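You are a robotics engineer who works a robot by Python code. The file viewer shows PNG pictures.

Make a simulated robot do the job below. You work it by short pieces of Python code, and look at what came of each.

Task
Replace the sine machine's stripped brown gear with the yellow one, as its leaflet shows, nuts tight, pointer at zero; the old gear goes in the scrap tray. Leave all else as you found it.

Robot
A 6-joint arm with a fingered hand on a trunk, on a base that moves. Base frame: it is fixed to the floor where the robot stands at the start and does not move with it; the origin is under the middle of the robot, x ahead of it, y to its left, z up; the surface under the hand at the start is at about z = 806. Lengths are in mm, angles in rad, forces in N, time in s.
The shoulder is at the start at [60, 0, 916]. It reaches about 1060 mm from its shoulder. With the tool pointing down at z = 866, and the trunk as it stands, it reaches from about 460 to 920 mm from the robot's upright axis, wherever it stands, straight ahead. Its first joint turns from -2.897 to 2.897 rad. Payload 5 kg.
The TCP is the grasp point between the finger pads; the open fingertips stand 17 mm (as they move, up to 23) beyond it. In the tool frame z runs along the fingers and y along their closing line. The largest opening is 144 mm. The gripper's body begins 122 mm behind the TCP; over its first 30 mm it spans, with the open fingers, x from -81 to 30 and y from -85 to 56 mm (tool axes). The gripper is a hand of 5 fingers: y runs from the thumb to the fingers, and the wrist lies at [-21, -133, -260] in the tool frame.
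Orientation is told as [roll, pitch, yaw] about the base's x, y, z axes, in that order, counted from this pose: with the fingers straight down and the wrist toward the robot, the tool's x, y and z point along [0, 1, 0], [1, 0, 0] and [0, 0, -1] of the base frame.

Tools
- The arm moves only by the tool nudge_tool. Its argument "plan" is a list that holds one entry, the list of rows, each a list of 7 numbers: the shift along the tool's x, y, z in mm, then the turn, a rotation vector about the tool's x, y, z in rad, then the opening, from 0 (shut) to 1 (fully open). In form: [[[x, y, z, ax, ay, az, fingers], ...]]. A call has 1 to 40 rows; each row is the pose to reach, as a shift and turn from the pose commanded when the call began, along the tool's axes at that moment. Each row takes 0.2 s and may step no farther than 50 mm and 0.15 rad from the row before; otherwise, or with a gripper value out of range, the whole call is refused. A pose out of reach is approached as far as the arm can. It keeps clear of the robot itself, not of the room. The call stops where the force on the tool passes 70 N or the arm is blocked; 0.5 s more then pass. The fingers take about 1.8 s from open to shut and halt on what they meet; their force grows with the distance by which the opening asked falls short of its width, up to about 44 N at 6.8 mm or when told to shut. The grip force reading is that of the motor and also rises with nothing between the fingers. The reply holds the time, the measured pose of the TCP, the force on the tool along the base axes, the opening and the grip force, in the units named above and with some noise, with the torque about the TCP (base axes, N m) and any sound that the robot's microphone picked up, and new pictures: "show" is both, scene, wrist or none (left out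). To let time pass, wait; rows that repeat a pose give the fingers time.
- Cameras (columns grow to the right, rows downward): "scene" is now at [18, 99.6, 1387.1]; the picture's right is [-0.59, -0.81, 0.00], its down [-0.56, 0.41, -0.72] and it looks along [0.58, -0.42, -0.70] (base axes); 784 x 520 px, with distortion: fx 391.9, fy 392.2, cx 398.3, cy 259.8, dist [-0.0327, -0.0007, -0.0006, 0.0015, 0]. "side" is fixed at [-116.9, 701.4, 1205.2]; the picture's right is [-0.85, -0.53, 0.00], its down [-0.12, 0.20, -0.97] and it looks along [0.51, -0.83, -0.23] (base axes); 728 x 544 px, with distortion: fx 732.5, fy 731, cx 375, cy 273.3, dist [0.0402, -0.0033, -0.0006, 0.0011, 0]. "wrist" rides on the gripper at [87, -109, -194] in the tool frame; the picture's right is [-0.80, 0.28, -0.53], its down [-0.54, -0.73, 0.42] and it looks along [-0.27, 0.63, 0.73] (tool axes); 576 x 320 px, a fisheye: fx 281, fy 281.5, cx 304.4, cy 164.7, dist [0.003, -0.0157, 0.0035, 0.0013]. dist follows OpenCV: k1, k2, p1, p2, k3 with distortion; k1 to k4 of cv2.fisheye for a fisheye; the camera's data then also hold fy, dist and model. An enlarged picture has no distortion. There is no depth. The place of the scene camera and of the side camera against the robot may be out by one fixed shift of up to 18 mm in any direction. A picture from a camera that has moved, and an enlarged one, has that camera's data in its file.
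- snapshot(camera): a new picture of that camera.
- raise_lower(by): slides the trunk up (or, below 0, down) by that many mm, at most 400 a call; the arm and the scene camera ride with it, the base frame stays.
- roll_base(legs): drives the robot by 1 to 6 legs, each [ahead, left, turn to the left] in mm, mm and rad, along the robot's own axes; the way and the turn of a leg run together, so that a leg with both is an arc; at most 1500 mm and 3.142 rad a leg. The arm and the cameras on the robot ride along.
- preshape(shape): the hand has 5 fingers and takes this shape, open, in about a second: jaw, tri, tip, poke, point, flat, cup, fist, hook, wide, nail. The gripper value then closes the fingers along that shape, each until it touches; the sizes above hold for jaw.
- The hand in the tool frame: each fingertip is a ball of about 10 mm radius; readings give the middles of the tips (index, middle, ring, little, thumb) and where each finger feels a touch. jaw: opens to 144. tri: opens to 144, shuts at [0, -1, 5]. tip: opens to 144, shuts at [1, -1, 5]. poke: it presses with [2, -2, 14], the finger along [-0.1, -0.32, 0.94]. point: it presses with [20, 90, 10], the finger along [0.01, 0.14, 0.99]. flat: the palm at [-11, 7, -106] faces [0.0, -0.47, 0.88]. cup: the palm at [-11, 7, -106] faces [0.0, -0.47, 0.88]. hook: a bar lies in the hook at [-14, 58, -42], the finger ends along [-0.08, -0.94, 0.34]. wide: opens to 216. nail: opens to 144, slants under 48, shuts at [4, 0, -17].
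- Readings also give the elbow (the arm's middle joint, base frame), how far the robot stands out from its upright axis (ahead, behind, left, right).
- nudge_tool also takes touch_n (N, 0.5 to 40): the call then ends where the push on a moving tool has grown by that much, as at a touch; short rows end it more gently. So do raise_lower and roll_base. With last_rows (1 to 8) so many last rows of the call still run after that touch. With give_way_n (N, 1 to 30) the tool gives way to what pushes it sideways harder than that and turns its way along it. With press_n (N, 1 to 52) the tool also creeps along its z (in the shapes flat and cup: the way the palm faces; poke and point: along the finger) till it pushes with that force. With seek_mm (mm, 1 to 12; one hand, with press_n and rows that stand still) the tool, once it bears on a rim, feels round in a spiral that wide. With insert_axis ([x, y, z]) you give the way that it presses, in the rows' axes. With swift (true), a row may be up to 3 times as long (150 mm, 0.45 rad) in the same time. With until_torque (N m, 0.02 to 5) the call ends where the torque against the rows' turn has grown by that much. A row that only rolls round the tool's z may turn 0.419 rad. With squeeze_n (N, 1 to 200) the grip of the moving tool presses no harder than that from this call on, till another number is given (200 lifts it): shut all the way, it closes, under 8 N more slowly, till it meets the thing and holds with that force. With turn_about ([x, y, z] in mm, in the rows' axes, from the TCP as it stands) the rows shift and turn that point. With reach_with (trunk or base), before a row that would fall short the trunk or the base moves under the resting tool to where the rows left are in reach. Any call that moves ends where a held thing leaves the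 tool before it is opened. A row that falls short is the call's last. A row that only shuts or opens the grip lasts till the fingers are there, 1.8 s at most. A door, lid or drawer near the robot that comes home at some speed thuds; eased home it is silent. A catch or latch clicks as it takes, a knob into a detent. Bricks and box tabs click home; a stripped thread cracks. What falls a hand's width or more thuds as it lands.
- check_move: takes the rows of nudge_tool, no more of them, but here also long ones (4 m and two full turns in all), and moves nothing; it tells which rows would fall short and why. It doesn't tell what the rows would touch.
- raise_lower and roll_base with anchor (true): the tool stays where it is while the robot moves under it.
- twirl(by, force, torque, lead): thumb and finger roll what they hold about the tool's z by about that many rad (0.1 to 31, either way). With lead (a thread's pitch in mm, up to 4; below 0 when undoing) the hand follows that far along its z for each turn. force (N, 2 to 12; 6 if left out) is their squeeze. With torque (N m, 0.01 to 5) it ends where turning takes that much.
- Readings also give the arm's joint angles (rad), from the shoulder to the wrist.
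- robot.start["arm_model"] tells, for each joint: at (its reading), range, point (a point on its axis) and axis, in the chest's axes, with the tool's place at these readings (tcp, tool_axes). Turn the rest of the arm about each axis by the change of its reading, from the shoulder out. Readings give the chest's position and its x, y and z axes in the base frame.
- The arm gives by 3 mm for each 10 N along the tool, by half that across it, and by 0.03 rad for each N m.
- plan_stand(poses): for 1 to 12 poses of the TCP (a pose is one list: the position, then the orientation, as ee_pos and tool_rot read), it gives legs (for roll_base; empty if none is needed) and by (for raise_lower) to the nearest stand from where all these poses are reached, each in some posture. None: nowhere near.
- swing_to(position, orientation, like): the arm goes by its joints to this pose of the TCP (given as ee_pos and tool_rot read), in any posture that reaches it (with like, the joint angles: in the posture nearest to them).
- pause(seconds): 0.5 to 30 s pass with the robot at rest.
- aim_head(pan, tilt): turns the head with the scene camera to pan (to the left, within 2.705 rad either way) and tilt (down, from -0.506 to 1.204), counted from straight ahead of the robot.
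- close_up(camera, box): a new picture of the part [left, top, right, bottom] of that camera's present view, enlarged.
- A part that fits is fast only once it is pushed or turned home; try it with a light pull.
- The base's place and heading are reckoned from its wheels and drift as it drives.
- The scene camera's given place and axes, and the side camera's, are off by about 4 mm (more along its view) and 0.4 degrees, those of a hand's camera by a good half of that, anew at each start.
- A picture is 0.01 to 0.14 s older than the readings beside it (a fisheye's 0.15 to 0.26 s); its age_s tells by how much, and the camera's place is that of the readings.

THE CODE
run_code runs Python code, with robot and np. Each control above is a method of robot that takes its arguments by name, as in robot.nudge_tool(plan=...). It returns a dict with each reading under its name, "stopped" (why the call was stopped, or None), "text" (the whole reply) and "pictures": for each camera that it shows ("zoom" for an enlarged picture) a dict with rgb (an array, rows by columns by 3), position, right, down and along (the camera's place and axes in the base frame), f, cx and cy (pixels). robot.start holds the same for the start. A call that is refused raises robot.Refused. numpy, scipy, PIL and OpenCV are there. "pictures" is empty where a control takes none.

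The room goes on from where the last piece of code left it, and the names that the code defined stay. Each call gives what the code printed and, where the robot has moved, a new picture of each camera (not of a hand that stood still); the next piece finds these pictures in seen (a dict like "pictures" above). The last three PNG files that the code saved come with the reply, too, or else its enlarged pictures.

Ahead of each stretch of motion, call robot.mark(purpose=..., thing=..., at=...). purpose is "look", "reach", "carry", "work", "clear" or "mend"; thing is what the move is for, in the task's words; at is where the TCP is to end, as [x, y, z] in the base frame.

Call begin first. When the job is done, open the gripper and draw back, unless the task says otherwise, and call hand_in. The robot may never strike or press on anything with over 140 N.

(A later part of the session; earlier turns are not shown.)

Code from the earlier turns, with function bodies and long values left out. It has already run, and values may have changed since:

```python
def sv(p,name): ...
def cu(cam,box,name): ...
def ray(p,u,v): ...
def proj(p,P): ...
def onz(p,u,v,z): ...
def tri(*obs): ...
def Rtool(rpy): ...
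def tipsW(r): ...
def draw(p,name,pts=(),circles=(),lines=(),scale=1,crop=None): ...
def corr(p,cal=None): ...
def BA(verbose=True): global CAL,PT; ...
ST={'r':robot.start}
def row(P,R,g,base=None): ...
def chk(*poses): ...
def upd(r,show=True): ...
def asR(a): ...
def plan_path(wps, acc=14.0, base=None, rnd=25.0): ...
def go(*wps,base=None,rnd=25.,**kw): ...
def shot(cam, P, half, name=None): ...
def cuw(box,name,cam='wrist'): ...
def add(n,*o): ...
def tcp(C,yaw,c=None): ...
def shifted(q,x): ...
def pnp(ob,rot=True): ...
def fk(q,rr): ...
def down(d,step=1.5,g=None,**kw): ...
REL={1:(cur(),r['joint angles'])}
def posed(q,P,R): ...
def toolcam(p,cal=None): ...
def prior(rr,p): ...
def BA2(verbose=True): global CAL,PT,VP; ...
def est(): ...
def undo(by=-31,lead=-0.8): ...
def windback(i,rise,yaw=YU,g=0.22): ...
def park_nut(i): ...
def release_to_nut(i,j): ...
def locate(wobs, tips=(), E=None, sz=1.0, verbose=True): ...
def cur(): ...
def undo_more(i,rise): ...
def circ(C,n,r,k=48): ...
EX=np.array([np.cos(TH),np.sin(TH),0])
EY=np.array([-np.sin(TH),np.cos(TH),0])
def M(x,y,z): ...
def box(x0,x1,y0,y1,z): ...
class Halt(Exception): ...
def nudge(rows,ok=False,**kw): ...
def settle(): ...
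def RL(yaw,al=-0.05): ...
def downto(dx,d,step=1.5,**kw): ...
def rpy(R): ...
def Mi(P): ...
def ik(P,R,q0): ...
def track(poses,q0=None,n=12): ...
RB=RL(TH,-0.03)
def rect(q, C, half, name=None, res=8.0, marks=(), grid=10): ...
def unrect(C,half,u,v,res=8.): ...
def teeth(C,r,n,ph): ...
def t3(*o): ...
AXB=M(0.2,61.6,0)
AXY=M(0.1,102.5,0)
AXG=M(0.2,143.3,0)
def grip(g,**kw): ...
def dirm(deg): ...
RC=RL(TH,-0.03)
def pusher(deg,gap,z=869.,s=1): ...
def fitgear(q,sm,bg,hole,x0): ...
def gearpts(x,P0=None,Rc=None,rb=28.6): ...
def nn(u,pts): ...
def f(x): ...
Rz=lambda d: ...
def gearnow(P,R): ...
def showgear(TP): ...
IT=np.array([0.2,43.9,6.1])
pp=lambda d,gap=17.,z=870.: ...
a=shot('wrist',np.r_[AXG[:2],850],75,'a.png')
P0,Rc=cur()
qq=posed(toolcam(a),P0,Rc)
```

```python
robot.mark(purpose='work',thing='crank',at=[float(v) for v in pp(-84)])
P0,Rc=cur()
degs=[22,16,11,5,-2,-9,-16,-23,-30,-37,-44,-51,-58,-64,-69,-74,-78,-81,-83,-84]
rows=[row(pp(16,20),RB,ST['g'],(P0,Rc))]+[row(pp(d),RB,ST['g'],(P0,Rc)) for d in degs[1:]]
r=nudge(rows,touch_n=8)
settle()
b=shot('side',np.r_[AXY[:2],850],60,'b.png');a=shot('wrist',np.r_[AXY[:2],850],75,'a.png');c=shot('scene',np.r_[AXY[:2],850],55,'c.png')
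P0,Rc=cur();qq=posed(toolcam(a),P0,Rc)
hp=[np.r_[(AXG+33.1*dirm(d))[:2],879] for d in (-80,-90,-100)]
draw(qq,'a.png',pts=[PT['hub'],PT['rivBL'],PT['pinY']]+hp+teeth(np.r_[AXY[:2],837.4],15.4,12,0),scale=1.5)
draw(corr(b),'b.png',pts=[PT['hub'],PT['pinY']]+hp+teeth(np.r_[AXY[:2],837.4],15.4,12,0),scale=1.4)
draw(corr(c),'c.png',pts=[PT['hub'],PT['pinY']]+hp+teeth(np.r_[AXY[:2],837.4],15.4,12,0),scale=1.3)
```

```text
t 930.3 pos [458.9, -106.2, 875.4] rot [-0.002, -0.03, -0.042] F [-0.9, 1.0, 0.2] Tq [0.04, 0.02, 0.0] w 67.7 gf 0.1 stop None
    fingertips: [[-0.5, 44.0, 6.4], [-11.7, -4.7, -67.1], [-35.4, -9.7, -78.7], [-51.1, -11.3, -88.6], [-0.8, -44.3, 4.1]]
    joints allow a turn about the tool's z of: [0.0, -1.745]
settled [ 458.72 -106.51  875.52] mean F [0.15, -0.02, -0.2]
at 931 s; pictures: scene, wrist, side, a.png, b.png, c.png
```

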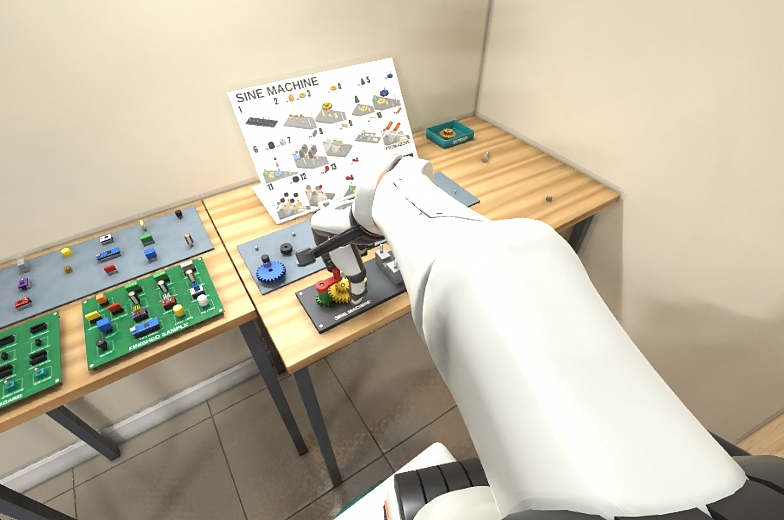

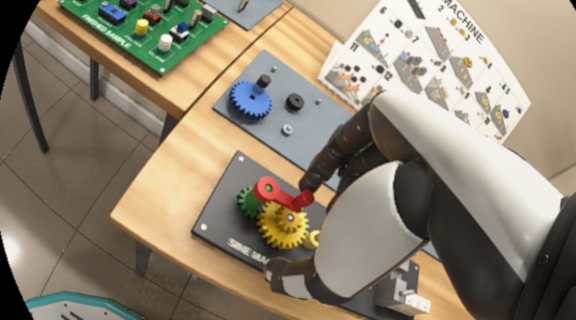

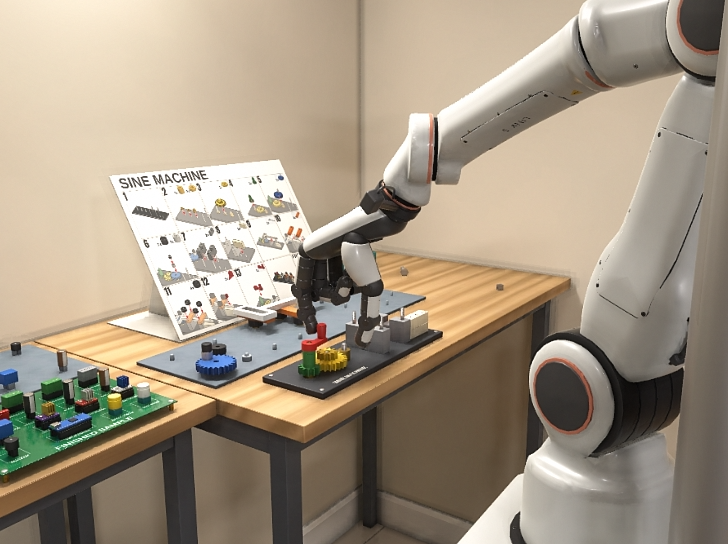

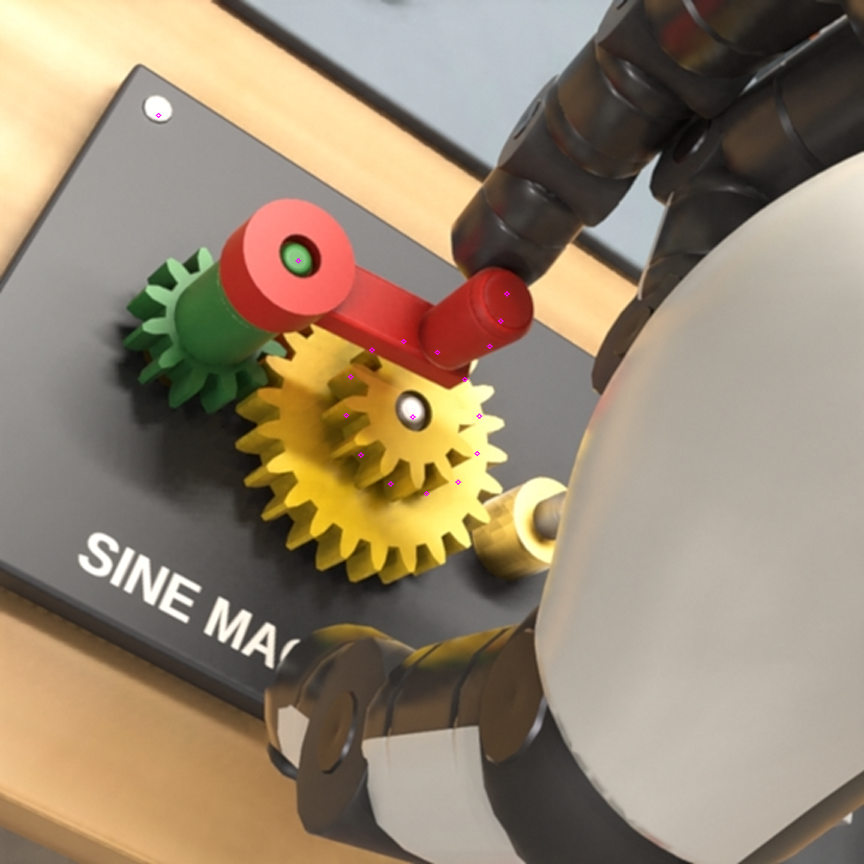

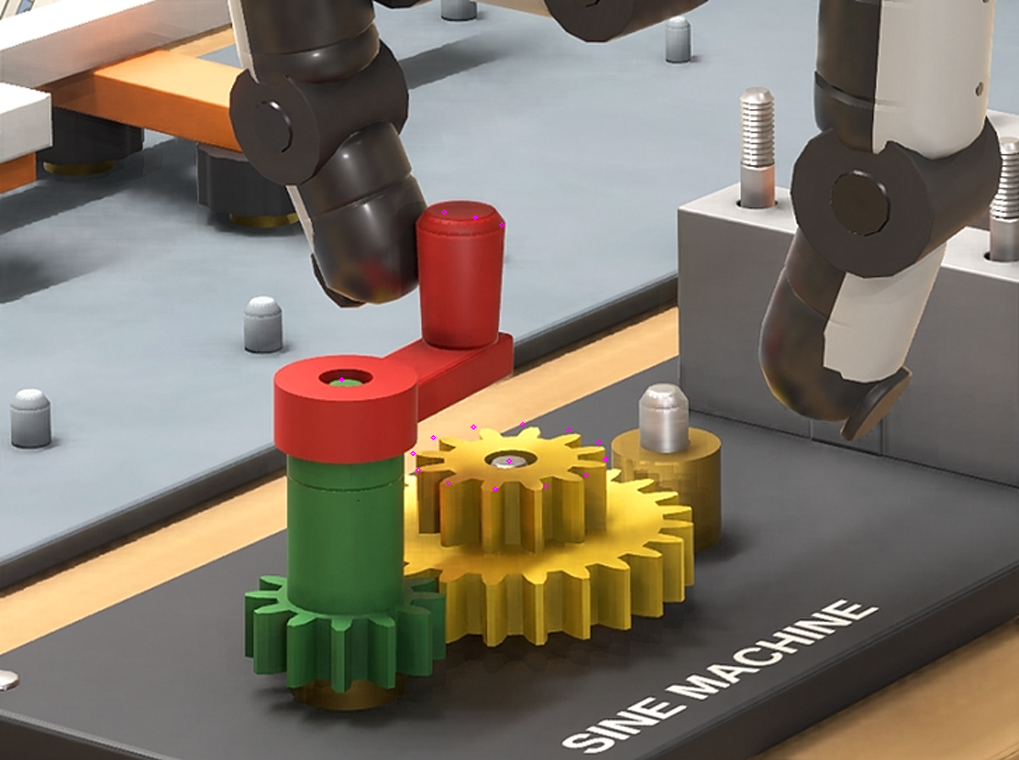

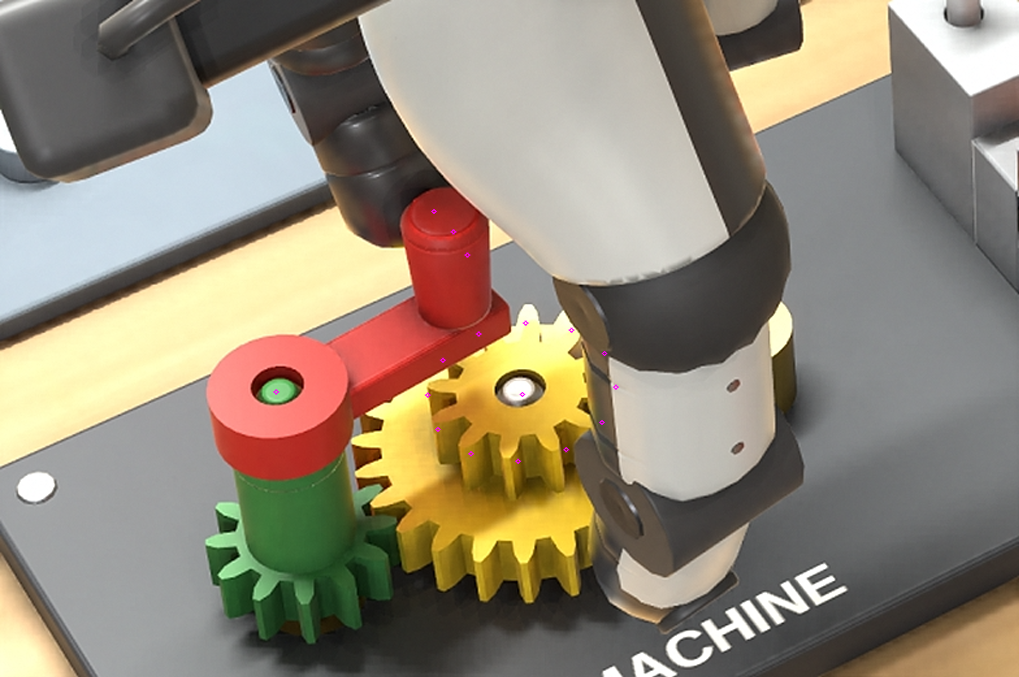

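```python
E=est();P0,Rc=cur()
TP=locate([('hub',a,297.5/1.5,257/1.5),('rivBL',a,158/1.5,108/1.5)],(),(P0,Rc));OFF=TP[0]-E[0]
a2=shot('wrist',np.r_[AXY[:2],837],32)
qq=posed(toolcam(a2),*TP)
C=np.r_[AXY[:2],837.4]
rect(qq,C,20,'a.png',res=16,marks=[(C,15.4),(C,4.15)]+teeth(C,15.4,12,0))
Cb=np.array([610.2,-23.5,824.4])
c=shot('scene',Cb,40);rect(corr(c),Cb,36,'c.png',res=10,marks=[(Cb,28.6)]+teeth(Cb,28.6,24,7.5))
b2=shot('wrist',Cb,45);rect(posed(toolcam(b2),*TP),Cb,36,'b.png',res=10,marks=[(Cb,28.6)]+teeth(Cb,28.6,24,7.5))
print(REL.keys())
```

```text
shift [-0.64 -0.43 -0.3 ] [-0.36  0.59  0.  ] res [ 0.02 -0.8  -0.09  1.1 ]
dict_keys([1, 2, 4, 3, 's2', 's1', 'yoke', 'blue'])
at 931 s; pictures: a.png, c.png, b.png
```

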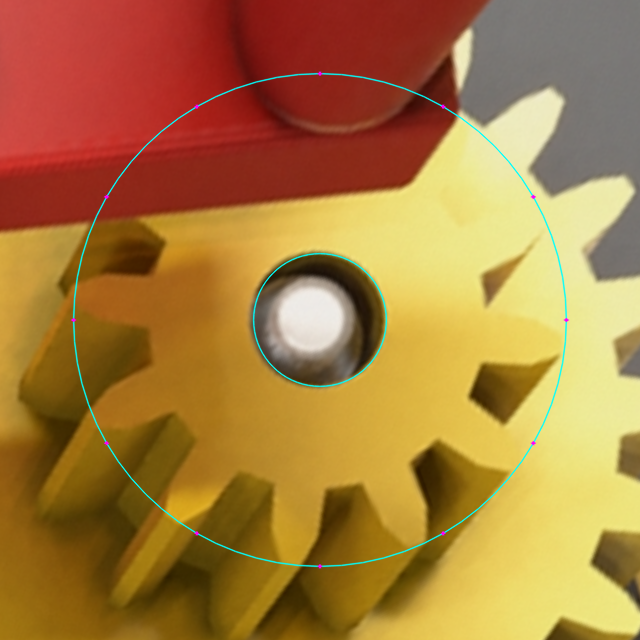

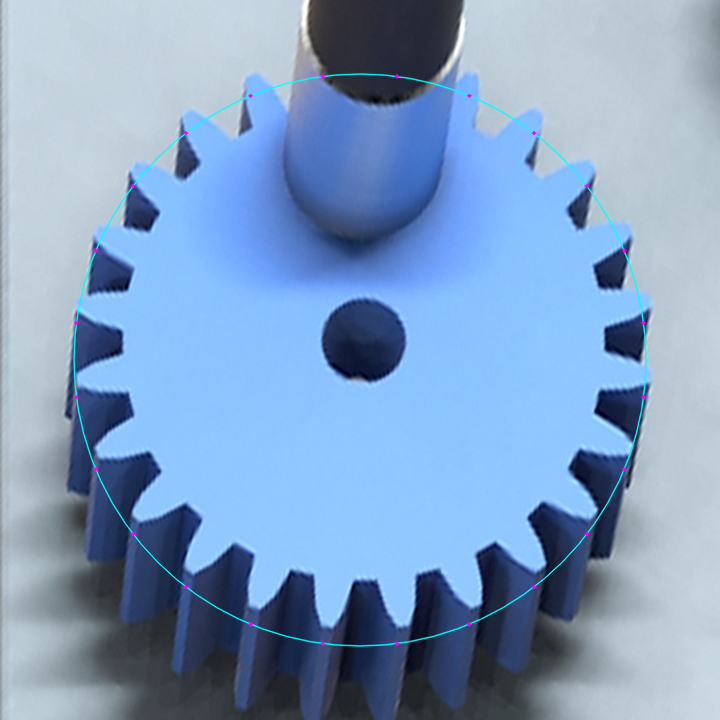

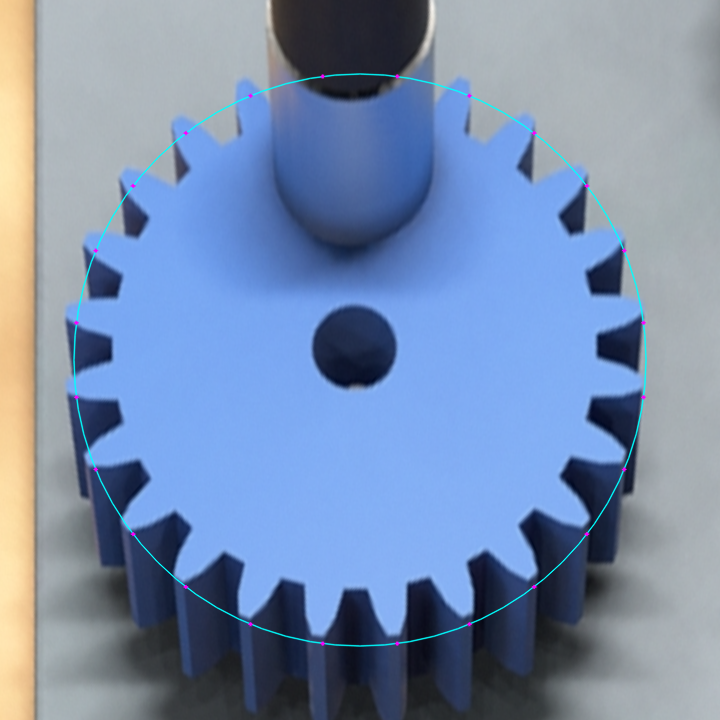

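```python
robot.mark(purpose='work',thing='crank',at=[float(v) for v in pp(-92.5)])
P0,Rc=cur()
rows=[row(P0+pp(d)-pp(-84),Rc,ST['g'],(P0,Rc)) for d in (-86,-88.5,-91,-92.5)]
r=nudge(rows,touch_n=8)
settle()
E=est();TP=cur()
a2=shot('wrist',np.r_[AXY[:2],837],32);qq=posed(toolcam(a2),*TP)
rect(qq,C,20,'a.png',res=16,marks=[(C,15.4),(C,4.15)]+teeth(C,15.4,12,0))
b=shot('side',np.r_[AXY[:2],850],50)
draw(corr(b),'b.png',pts=[PT['hub'],PT['pinY']]+hp+teeth(np.r_[AXY[:2],837.4],15.4,12,0),scale=1.4)
```

```text
t 931.9 pos [453.5, -110.5, 873.2] rot [-0.002, -0.03, -0.042] F [0.1, 0.7, 0.8] Tq [0.07, -0.02, 0.01] w 67.7 gf 0.1 stop None
    fingertips: [[-0.5, 44.0, 6.4], [-11.7, -4.7, -67.1], [-35.4, -9.7, -78.7], [-51.1, -11.3, -88.6], [-0.8, -44.3, 4.1]]
    joints allow a turn about the tool's z of: [0.0, -1.745]
settled [ 452.42 -110.45  874.39] mean F [0.32, 0.24, 0.57]
at 932 s; pictures: scene, wrist, side, a.png, b.png
```

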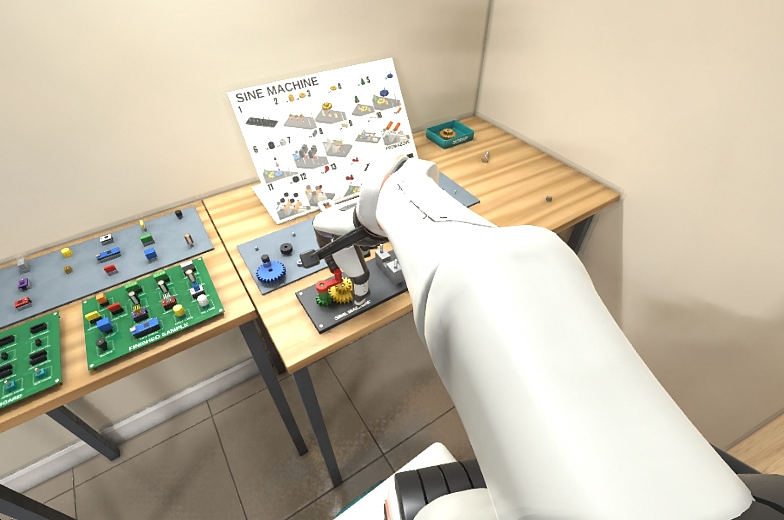

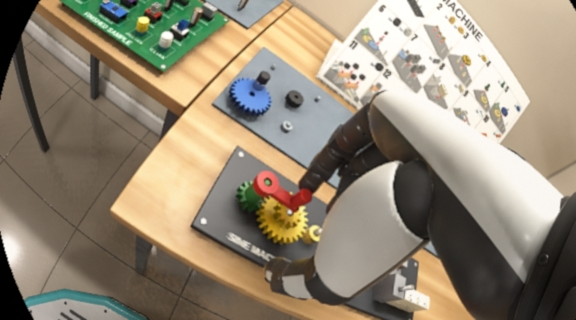

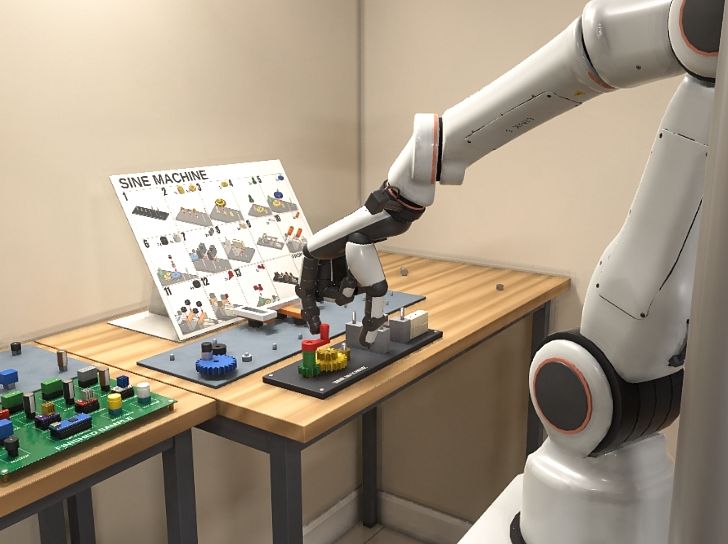

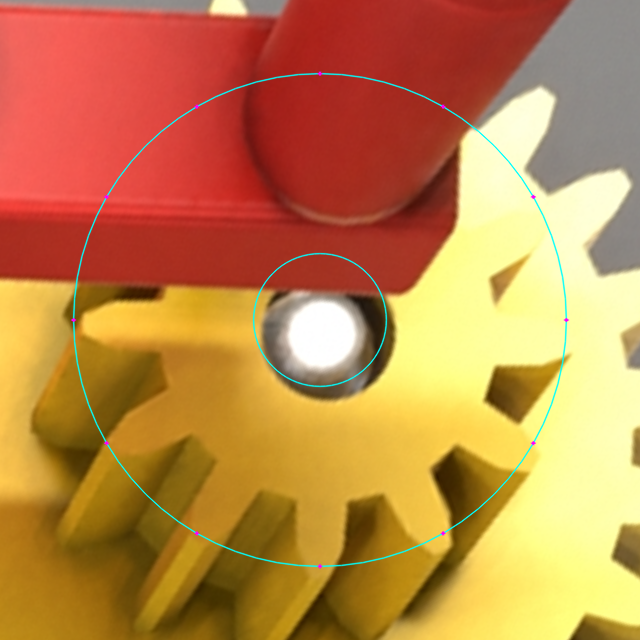

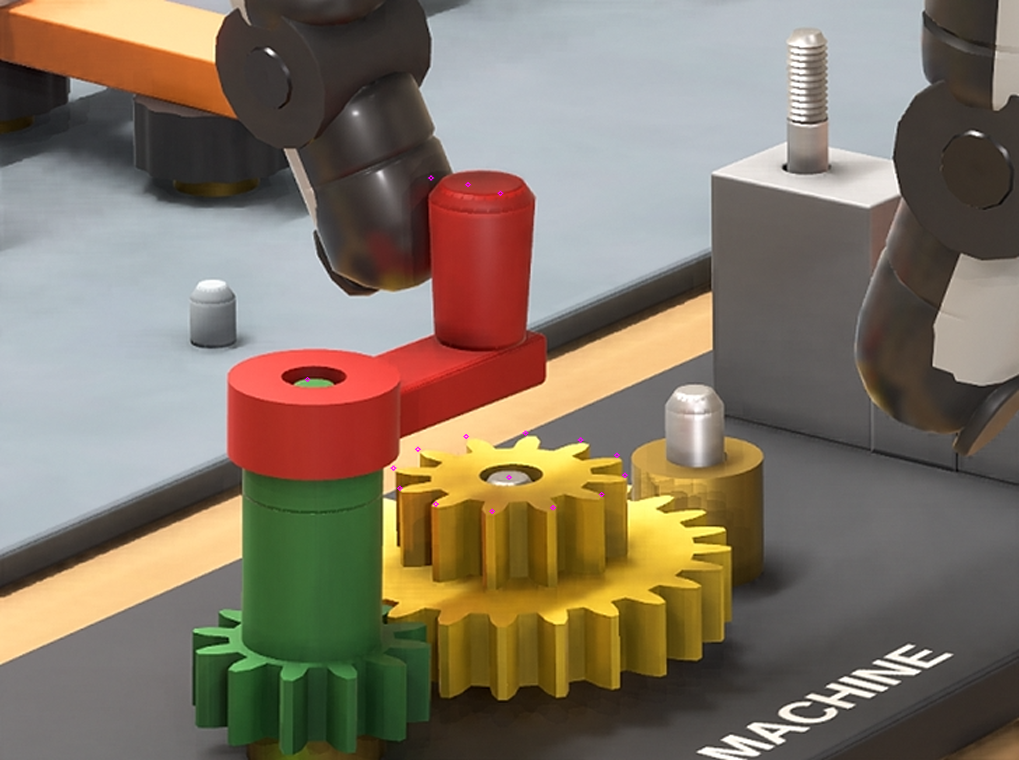

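```python
print(REL['blue'] if not isinstance(REL['blue'],dict) else REL['blue'].keys())
Pb=np.array([611.2,-24.5,824.6])
robot.mark(purpose='reach',thing='blue gear',at=[float(v) for v in Pb])
P0,Rc=cur()
go((P0+[7,1,3],None,None,6),(P0+[12,3,34],None,None,14),(Pb+[-20,-12,82],RB,0.48,32),(Pb+[0,0,24],RB,0.48,16),rnd=16)
settle()
b=shot('side',Pb,50,'b.png');a=shot('wrist',Pb+[25,0,0],85,'a.png');c=shot('scene',Pb,50,'c.png')
P0,Rc=cur();qq=posed(toolcam(a),P0,Rc)
for k in ['m1','m2','c2','Cn','matFL','matBL']: print(k,proj(qq,PT[k]))
```

```text
(array([611.19, -24.52, 824.42]), array([[ 0.04,  1.  ,  0.03],
       [ 1.  , -0.04, -0.  ],
       [-0.  ,  0.03, -1.  ]]))
t 935.7 pos [611.8, -23.6, 848.5] rot [-0.002, -0.028, -0.042] F [0.2, -0.5, 0.0] Tq [0.01, -0.01, 0.02] w 67.7 gf 0.1 stop None
    fingertips: [[-0.5, 44.0, 6.4], [-11.7, -4.7, -67.1], [-35.4, -9.7, -78.7], [-51.1, -11.3, -88.6], [-0.8, -44.3, 4.1]]
    joints allow a turn about the tool's z of: [0.0, 0.0]
settled [610.71 -24.32 848.5 ] mean F [0.48, 0.0, -0.08]
m1 [337.85 126.25]
m2 [503.83 239.3 ]
c2 [415.65 425.22]
Cn [432.47 273.95]
matFL [102.65 396.41]
matBL [285.58  24.24]
at 936 s; pictures: scene, wrist, side, b.png, a.png, c.png
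```

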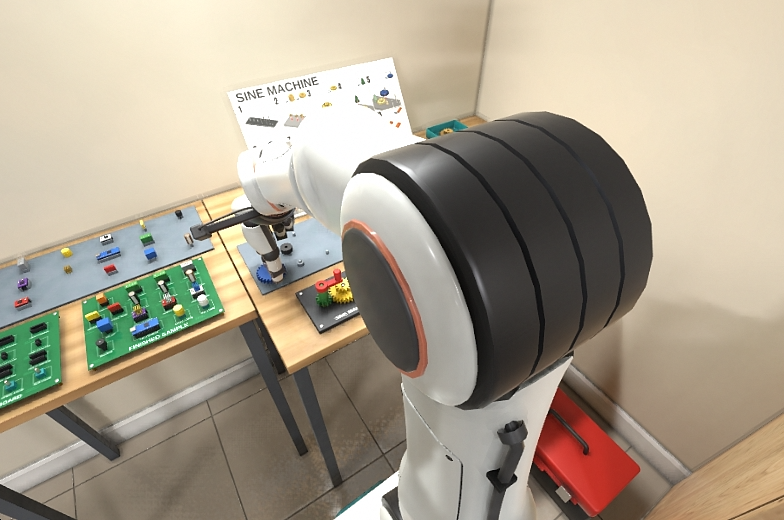

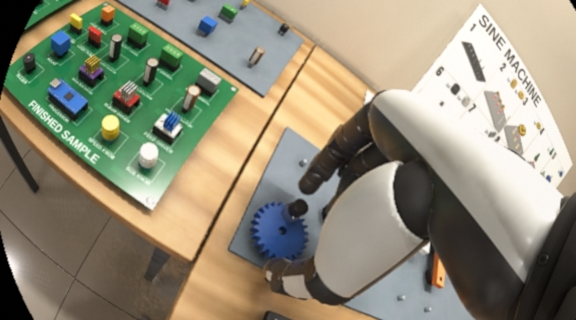

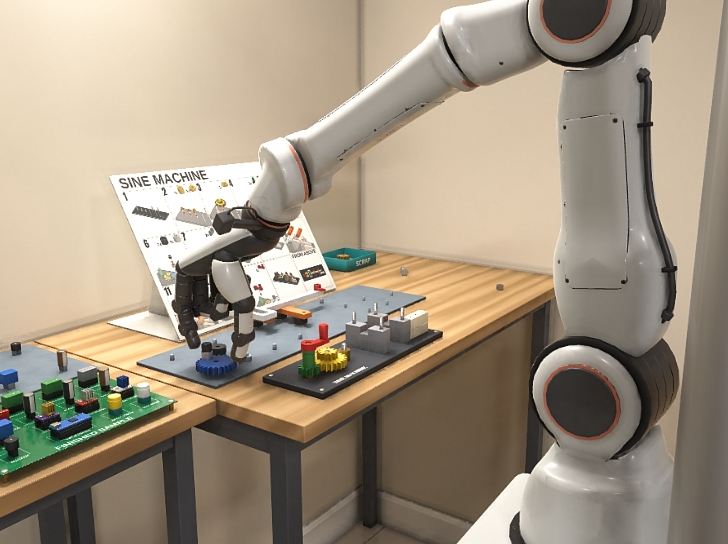

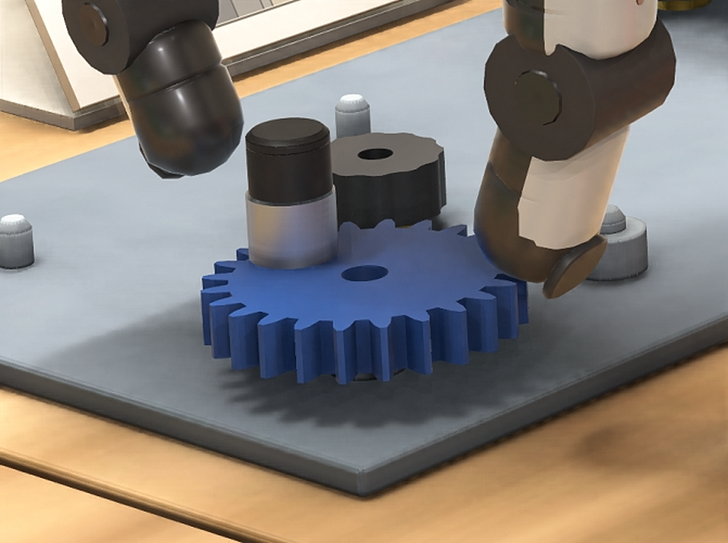

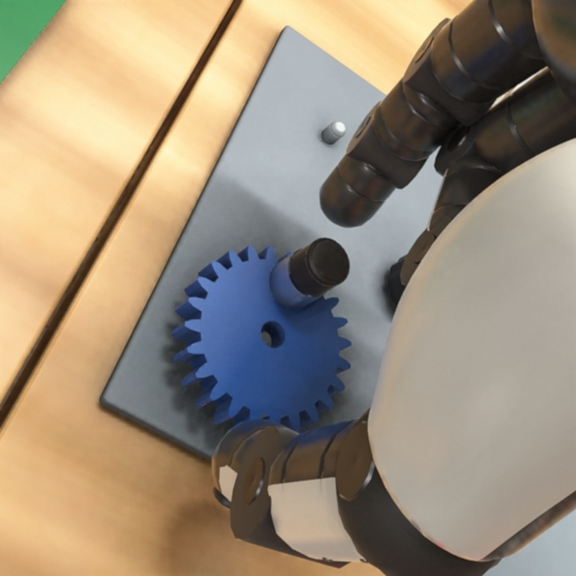

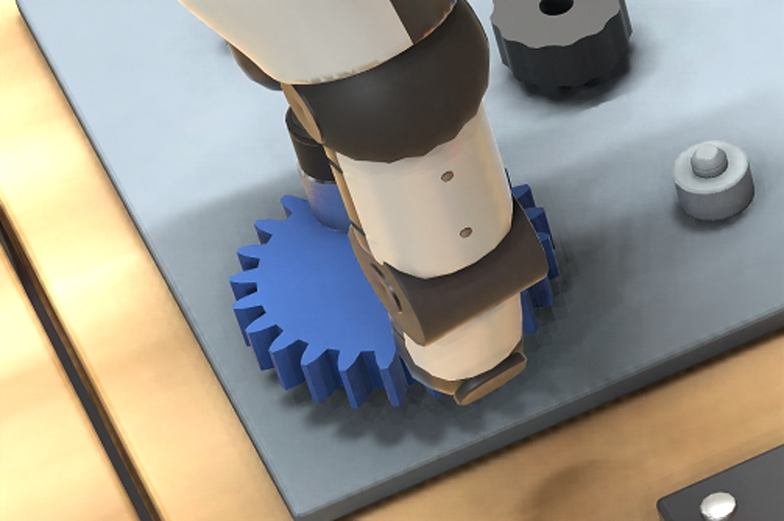

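```python
E=est()
TP=locate([('m1',a,339,128),('matBL',a,287,26),('matFL',a,101,400)],(),(P0,Rc))
qq=posed(toolcam(a),*TP)
for z in (823.4,824.4,825.4): print(onz(qq,272.5,334,z),onz(corr(b),365,273,z))
```

```text
shift [ 1.14  0.2  -0.38] [0.03 0.45 0.82] res [-0.44  0.16 -0.66 -0.14  0.69 -0.01]
[610.9  -24.16 823.4 ] [612.55 -26.22 823.4 ]
[610.4  -23.75 824.4 ] [610.6  -24.26 824.4 ]
[609.89 -23.34 825.4 ] [608.65 -22.31 825.4 ]
at 936 s; pictures: none, as the robot has not moved
```

```python
OFF=TP[0]-E[0]
Pg=tcp([610.45,-23.9,824.4],RB,[-0.2,-0.6,0.7]);print(Pg)
P0,Rc=cur()
go((Pg+[0,0,5],RB,None,7))
P0,Rc=cur();print(P0)
downto((Pg-P0)[:2]*0.7,P0[2]-Pg[2],1.7,touch_n=2.5)
grip(0.2,squeeze_n=20)
settle();upd(ST['r'])
b=shot('side',Pb,50,'b.png');a=shot('wrist',Pb+[5,0,0],50,'a.png')
```

```text
[611.04 -23.72 825.12]
t 937.2 pos [612.7, -23.7, 829.7] rot [-0.002, -0.027, -0.042] F [0.4, 0.0, 1.3] Tq [0.01, 0.02, 0.0] w 67.7 gf 0.1 stop None
    fingertips: [[-0.5, 44.0, 6.4], [-11.7, -4.7, -67.1], [-35.4, -9.7, -78.7], [-51.1, -11.3, -88.6], [-0.8, -44.3, 4.1]]
    joints allow a turn about the tool's z of: [0.0, 0.0]
[612.14 -23.18 829.41]
t 938.1 pos [611.0, -25.0, 824.7] rot [-0.002, -0.029, -0.044] F [-0.5, 0.1, 0.5] Tq [-0.03, 0.03, 0.02] w 67.7 gf 0.1 stop None
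    fingertips: [[-0.5, 44.0, 6.4], [-11.7, -4.7, -67.1], [-35.4, -9.7, -78.7], [-51.1, -11.3, -88.6], [-0.8, -44.3, 4.1]]
    joints allow a turn about the tool's z of: [0.0, 0.0]
t 939.4 pos [610.9, -25.0, 824.7] rot [-0.002, -0.029, -0.044] F [-0.2, -0.8, -0.8] Tq [-0.04, -0.01, 0.0] w 52.4 gf 20.4 stop None
    mean force: [-0.26, 0.07, 0.13]
    fingertips: [[1.1, 35.3, 5.4], [-11.6, -5.7, -77.1], [-35.6, -10.8, -86.7], [-50.8, -10.7, -95.9], [-0.9, -36.8, 4.4]]
    touch: [[-0.8, 27.3, 5.1], -, -, -, [-0.1, -29.1, 3.8]]
    joints allow a turn about the tool's z of: [0.0, 0.0]
settled [611.05 -24.46 824.44] mean F [0.41, -0.11, 0.03]
t 939.9 pos [611.1, -24.8, 824.8] rot [-0.002, -0.027, -0.042] F [0.6, 0.0, -1.0] Tq [0.04, -0.04, 0.0] w 51.6 gf 19.5 stop None
    mean force: [0.41, -0.11, 0.03]
    fingertips: [[-0.2, 35.1, 4.2], [-11.6, -4.0, -82.1], [-34.9, -8.5, -92.4], [-52.2, -9.2, -99.2], [-0.9, -36.8, 4.4]]
    touch: [[-0.1, 28.3, 4.9], -, -, -, [-0.4, -29.5, 4.3]]
at 940 s; pictures: scene, wrist, side, b.png, a.png
```

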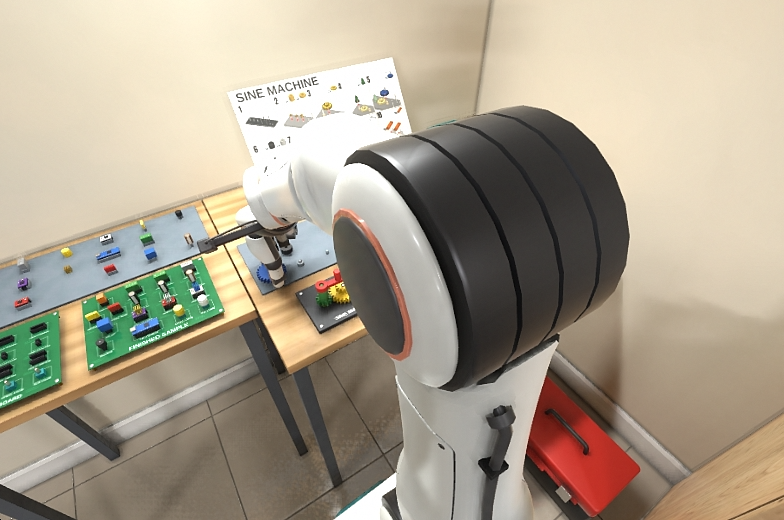

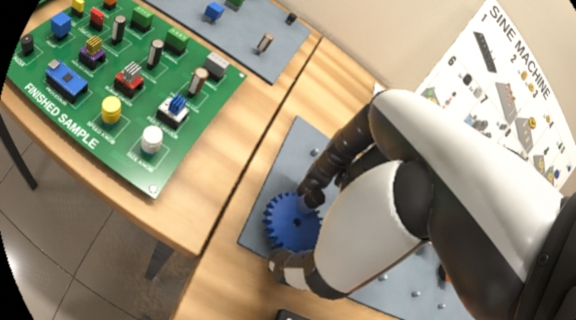

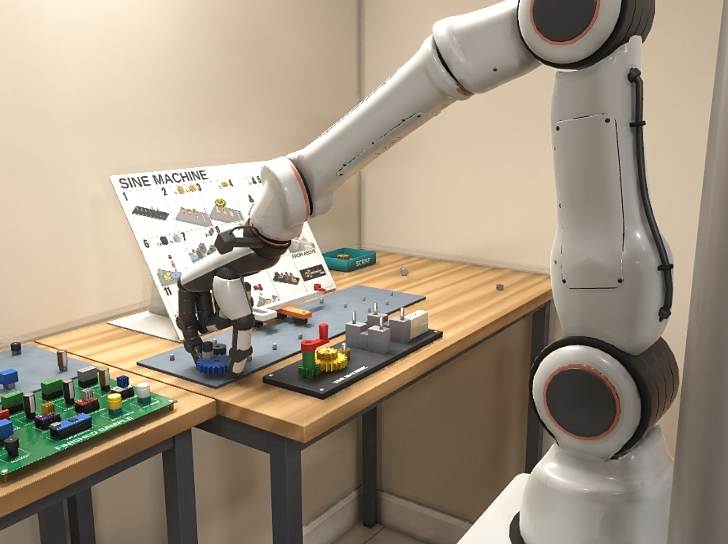

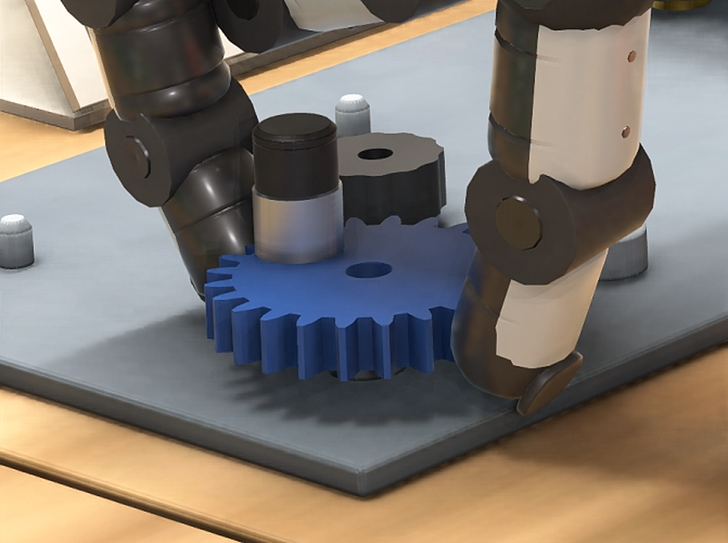

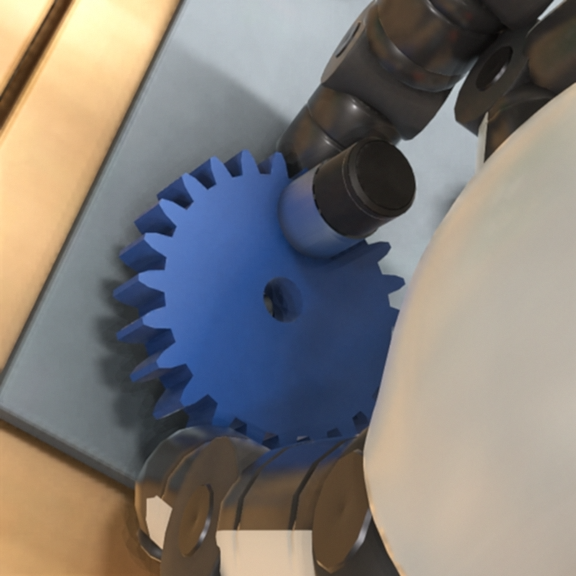

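```python
HBn=np.array([0.2,-1.0,-0.3])
Pt=tcp(np.r_[AXB[:2],837.4],RB,HBn)
robot.mark(purpose='carry',thing='blue gear',at=[float(v) for v in Pt])
P0,Rc=cur()
go((P0+[0,0,12],None,None,4),(P0+[-4,-6,62],None,None,16),(Pt+[55,22,74],RB,None,26),(Pt+[0,0,68],RB,None,20),(Pt+[0,0,15],RB,None,11),rnd=18)
settle();upd(ST['r'])
b=shot('side',np.r_[AXB[:2],842],50,'b.png');a=shot('wrist',np.r_[AXB[:2],840]+18*EY,75,'a.png');c=shot('scene',np.r_[AXB[:2],842],55,'c.png')
P0,Rc=cur();qq=posed(toolcam(a),P0,Rc)
for k in ['hub','rivBL','pinY']: print(k,proj(qq,PT[k]))
print(proj(qq,P0+Rc@HBn))
```

```text
t 944.3 pos [481.2, -158.8, 852.2] rot [0.006, -0.028, -0.042] F [0.0, 0.1, -0.8] Tq [0.0, 0.03, -0.03] w 50.4 gf 20.2 stop None
    fingertips: [[-0.2, 35.1, 4.2], [-11.7, -4.3, -83.2], [-36.2, -5.6, -93.1], [-51.7, -7.7, -99.9], [-0.9, -36.8, 4.4]]
    touch: [[-1.0, 28.2, 5.5], -, -, -, [-0.5, -29.0, 3.8]]
    joints allow a turn about the tool's z of: [0.0, -1.745]
settled [ 480.3  -157.99  852.6 ] mean F [0.0, -0.02, -0.28]
t 944.8 pos [481.1, -158.7, 852.5] rot [0.006, -0.028, -0.042] F [-0.4, -0.4, -0.8] Tq [0.01, 0.01, 0.01] w 50.4 gf 20.3 stop None
    mean force: [0.0, -0.02, -0.28]
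    fingertips: [[-0.2, 35.1, 4.2], [-11.7, -4.3, -83.2], [-36.2, -5.6, -93.1], [-51.7, -7.7, -99.9], [-0.9, -36.8, 4.4]]
    touch: [[-0.5, 27.8, 4.6], -, -, -, [-1.1, -29.0, 3.3]]
hub [135.45 107.32]
rivBL [76.7 24. ]
pinY [234.77 222.95]
[379.27 275.39]
at 945 s; pictures: scene, wrist, side, b.png, a.png, c.png
```

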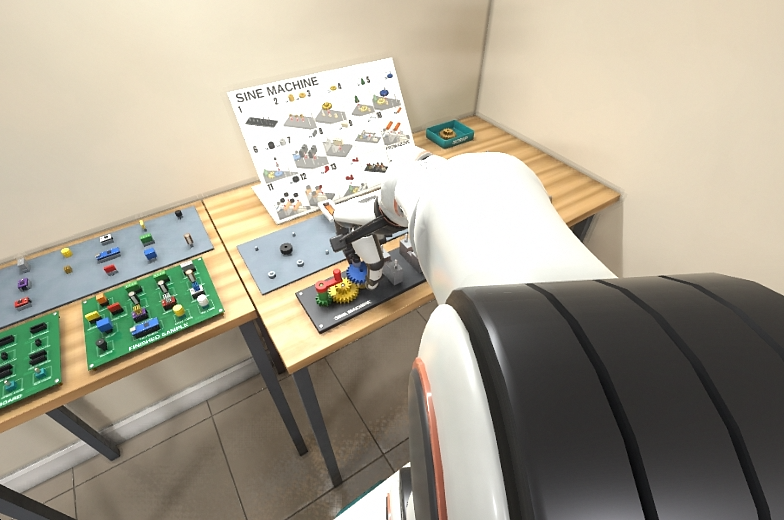

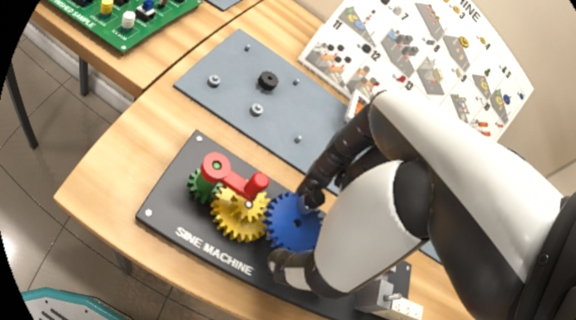

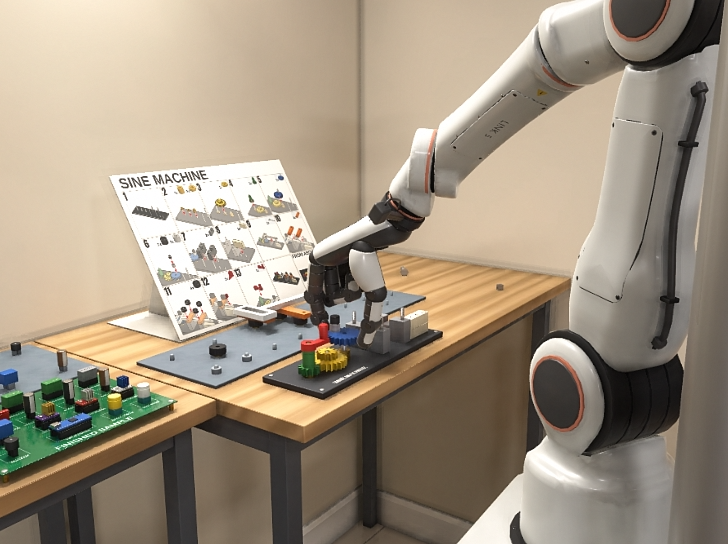

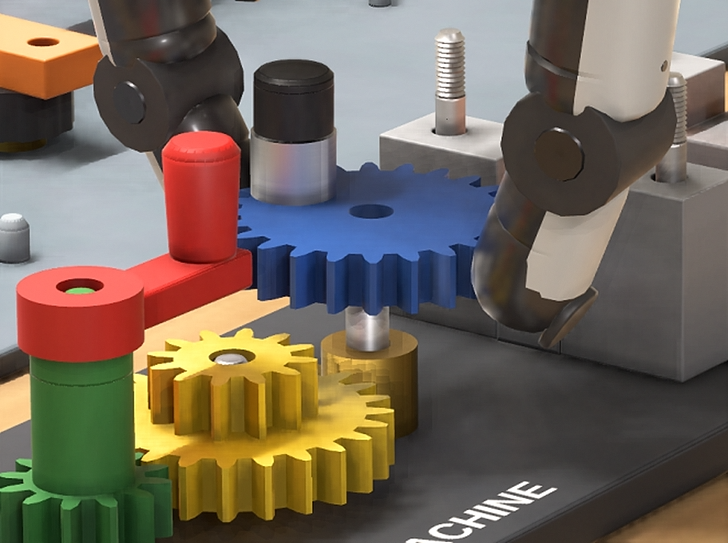

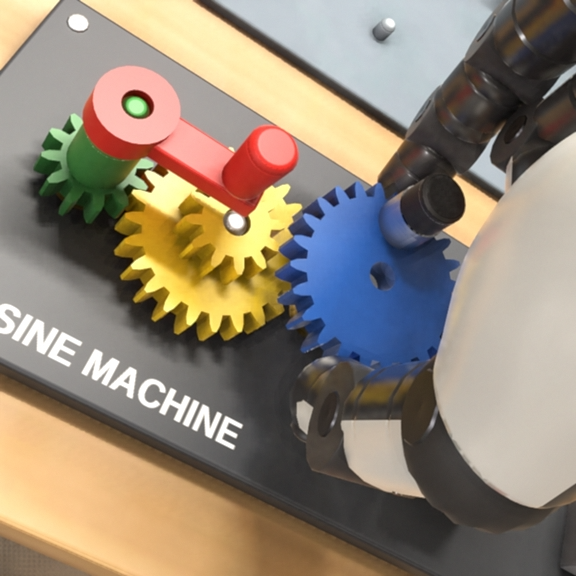

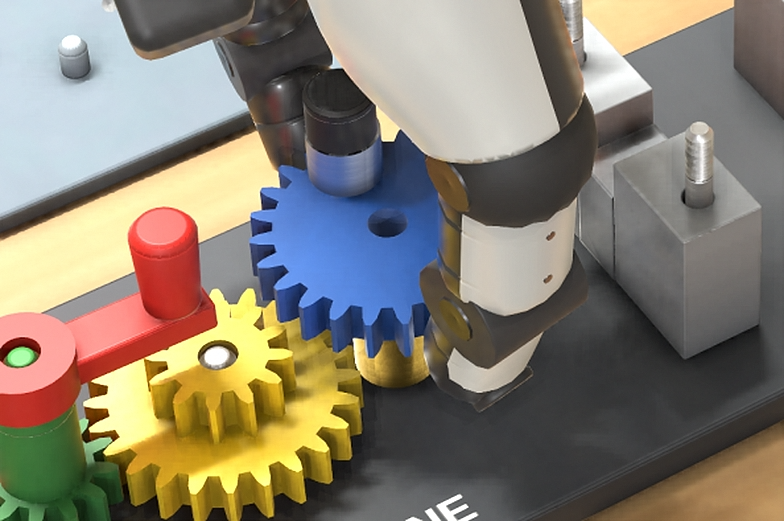

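```python
E=est()
TP=locate([('hub',a,136,105),('rivBL',a,78,22.5),('pinY',a,235,222)],(),(P0,Rc))
qq=posed(toolcam(a),*TP)
X,e=tri((qq,382,277),(corr(b),371,211));print(Mi(X),e)
X2,e=tri((qq,382,277),(corr(b),371,211),(corr(c),387,222));print(Mi(X2),e)
print('axle in side',proj(corr(b),np.r_[AXB[:2],827.4]),' yel',proj(corr(b),PT['pinY']),proj(corr(c),PT['pinY']))
zt=X[2]
rect(qq,X,36,'a.png',res=10,marks=[(X,28.6),(X,4.15),(X+18*EX,7.7)]+teeth(X,28.6,24,7.5))
T=teeth(X,28.6,24,7.5)
draw(corr(b),'b.png',pts=T+[t-[0,0,10] for t in T]+teeth(np.r_[AXY[:2],837.4],15.4,12,0),circles=[(np.r_[AXB[:2],827.4],3.5),(X,4.15)],scale=1.5)
rect(qq,C,24,'c.png',res=14,marks=[(C,15.4),(C,4.15)]+teeth(C,15.4,12,0))
```

```text
shift [-0.46 -0.08 -0.11] [-0.02  0.07  0.38] res [ 0.12  0.36 -0.41  0.11  0.2  -0.46]
[ -0.62  60.9  853.29] [0.11 0.11]
[ -0.42  61.07 853.63] [0.46 0.32 0.75]
axle in side [366.62 344.4 ]  yel [229.85 358.29] [218.76 359.22]
at 945 s; pictures: a.png, b.png, c.png
```

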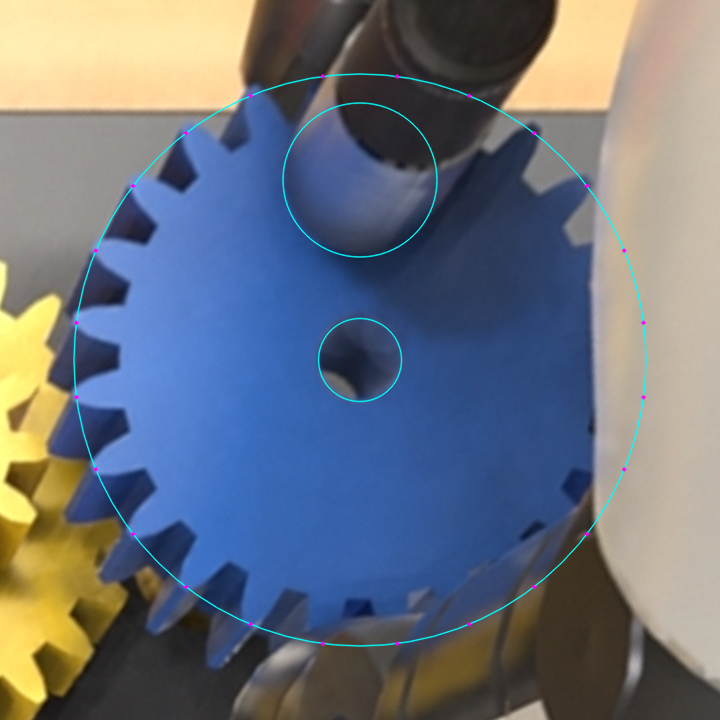

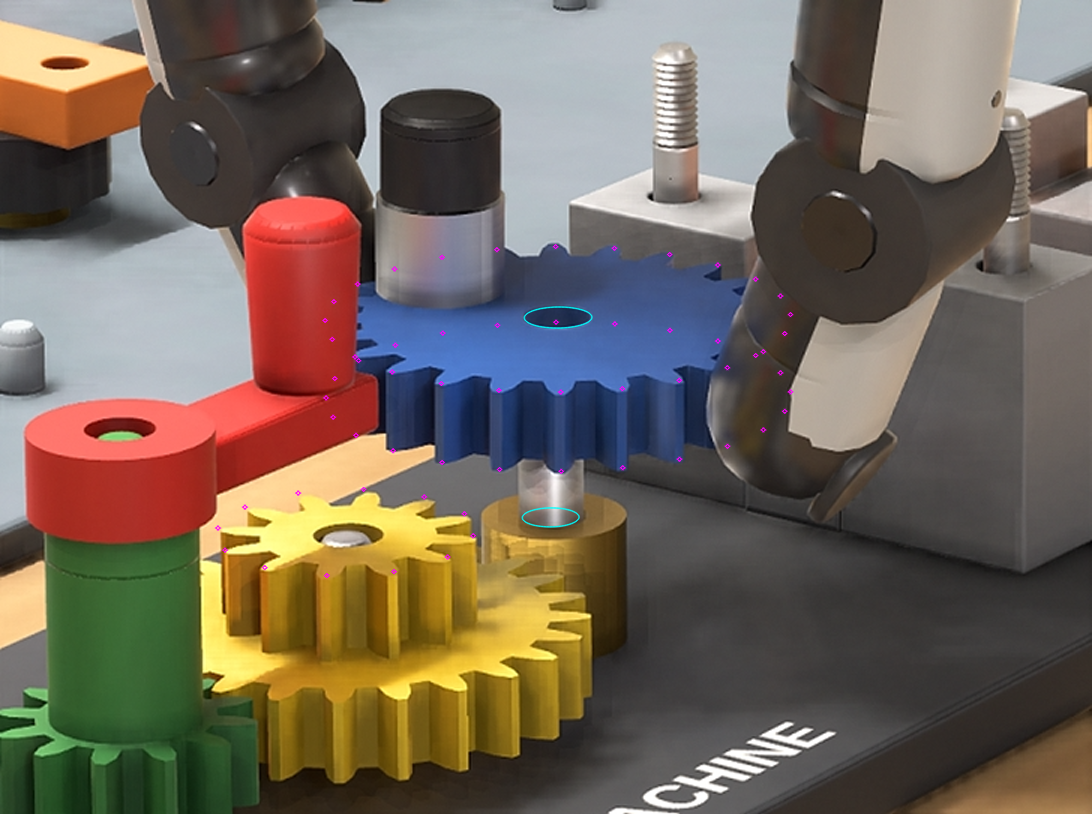

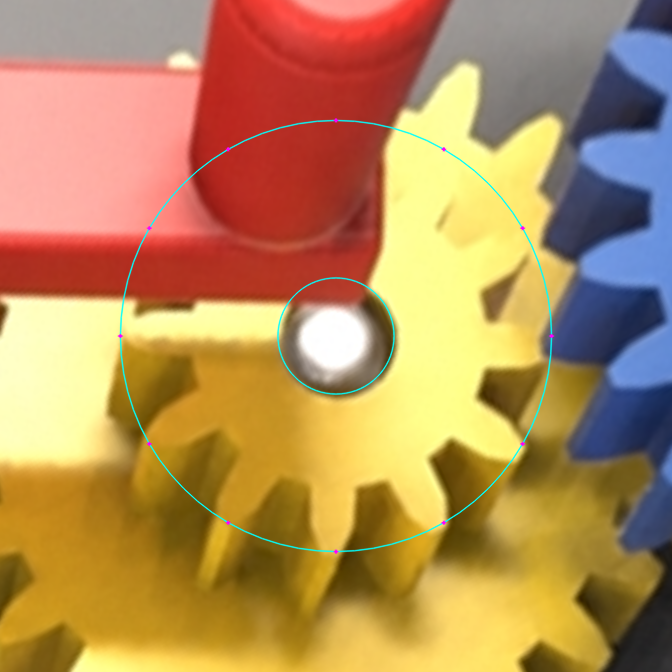

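```python
OFF=TP[0]-E[0]
P0,Rc=cur();d=0.65*EX+0.65*EY;Rn=Rz(1.0)@Rc
zs=[2,4,5.5,7,8.5,10,11.5,13,14.5,16,17.2]
r=nudge([row(P0+d*min(1,(i+1)/2)-[0,0,z],Rn,ST['g'],(P0,Rc)) for i,z in enumerate(zs)],touch_n=5)
settle()
b=shot('side',np.r_[AXB[:2],838],50,'b.png');a=shot('wrist',np.r_[AXB[:2],837]+18*EY,60,'a.png')
T=teeth(np.r_[AXB[:2],837.4],28.6,24,7.5)
draw(corr(b),'b.png',pts=T+[t-[0,0,10] for t in T],scale=1.4)
```

```text
t 947.2 pos [480.4, -158.5, 837.2] rot [0.006, -0.03, -0.027] F [-0.6, 0.8, 3.2] Tq [0.03, 0.02, -0.06] w 50.6 gf 20.2 stop None
    fingertips: [[-0.2, 35.1, 4.2], [-11.7, -4.3, -83.2], [-36.2, -5.6, -93.1], [-51.7, -7.7, -99.9], [-0.8, -37.2, 4.0]]
    touch: [[-0.8, 27.6, 5.2], -, -, -, [-0.9, -29.1, 4.0]]
    joints allow a turn about the tool's z of: [0.0, -1.745]
settled [ 480.72 -158.05  836.21] mean F [0.36, 0.69, 2.49]
at 948 s; pictures: scene, wrist, side, a.png, b.png
```

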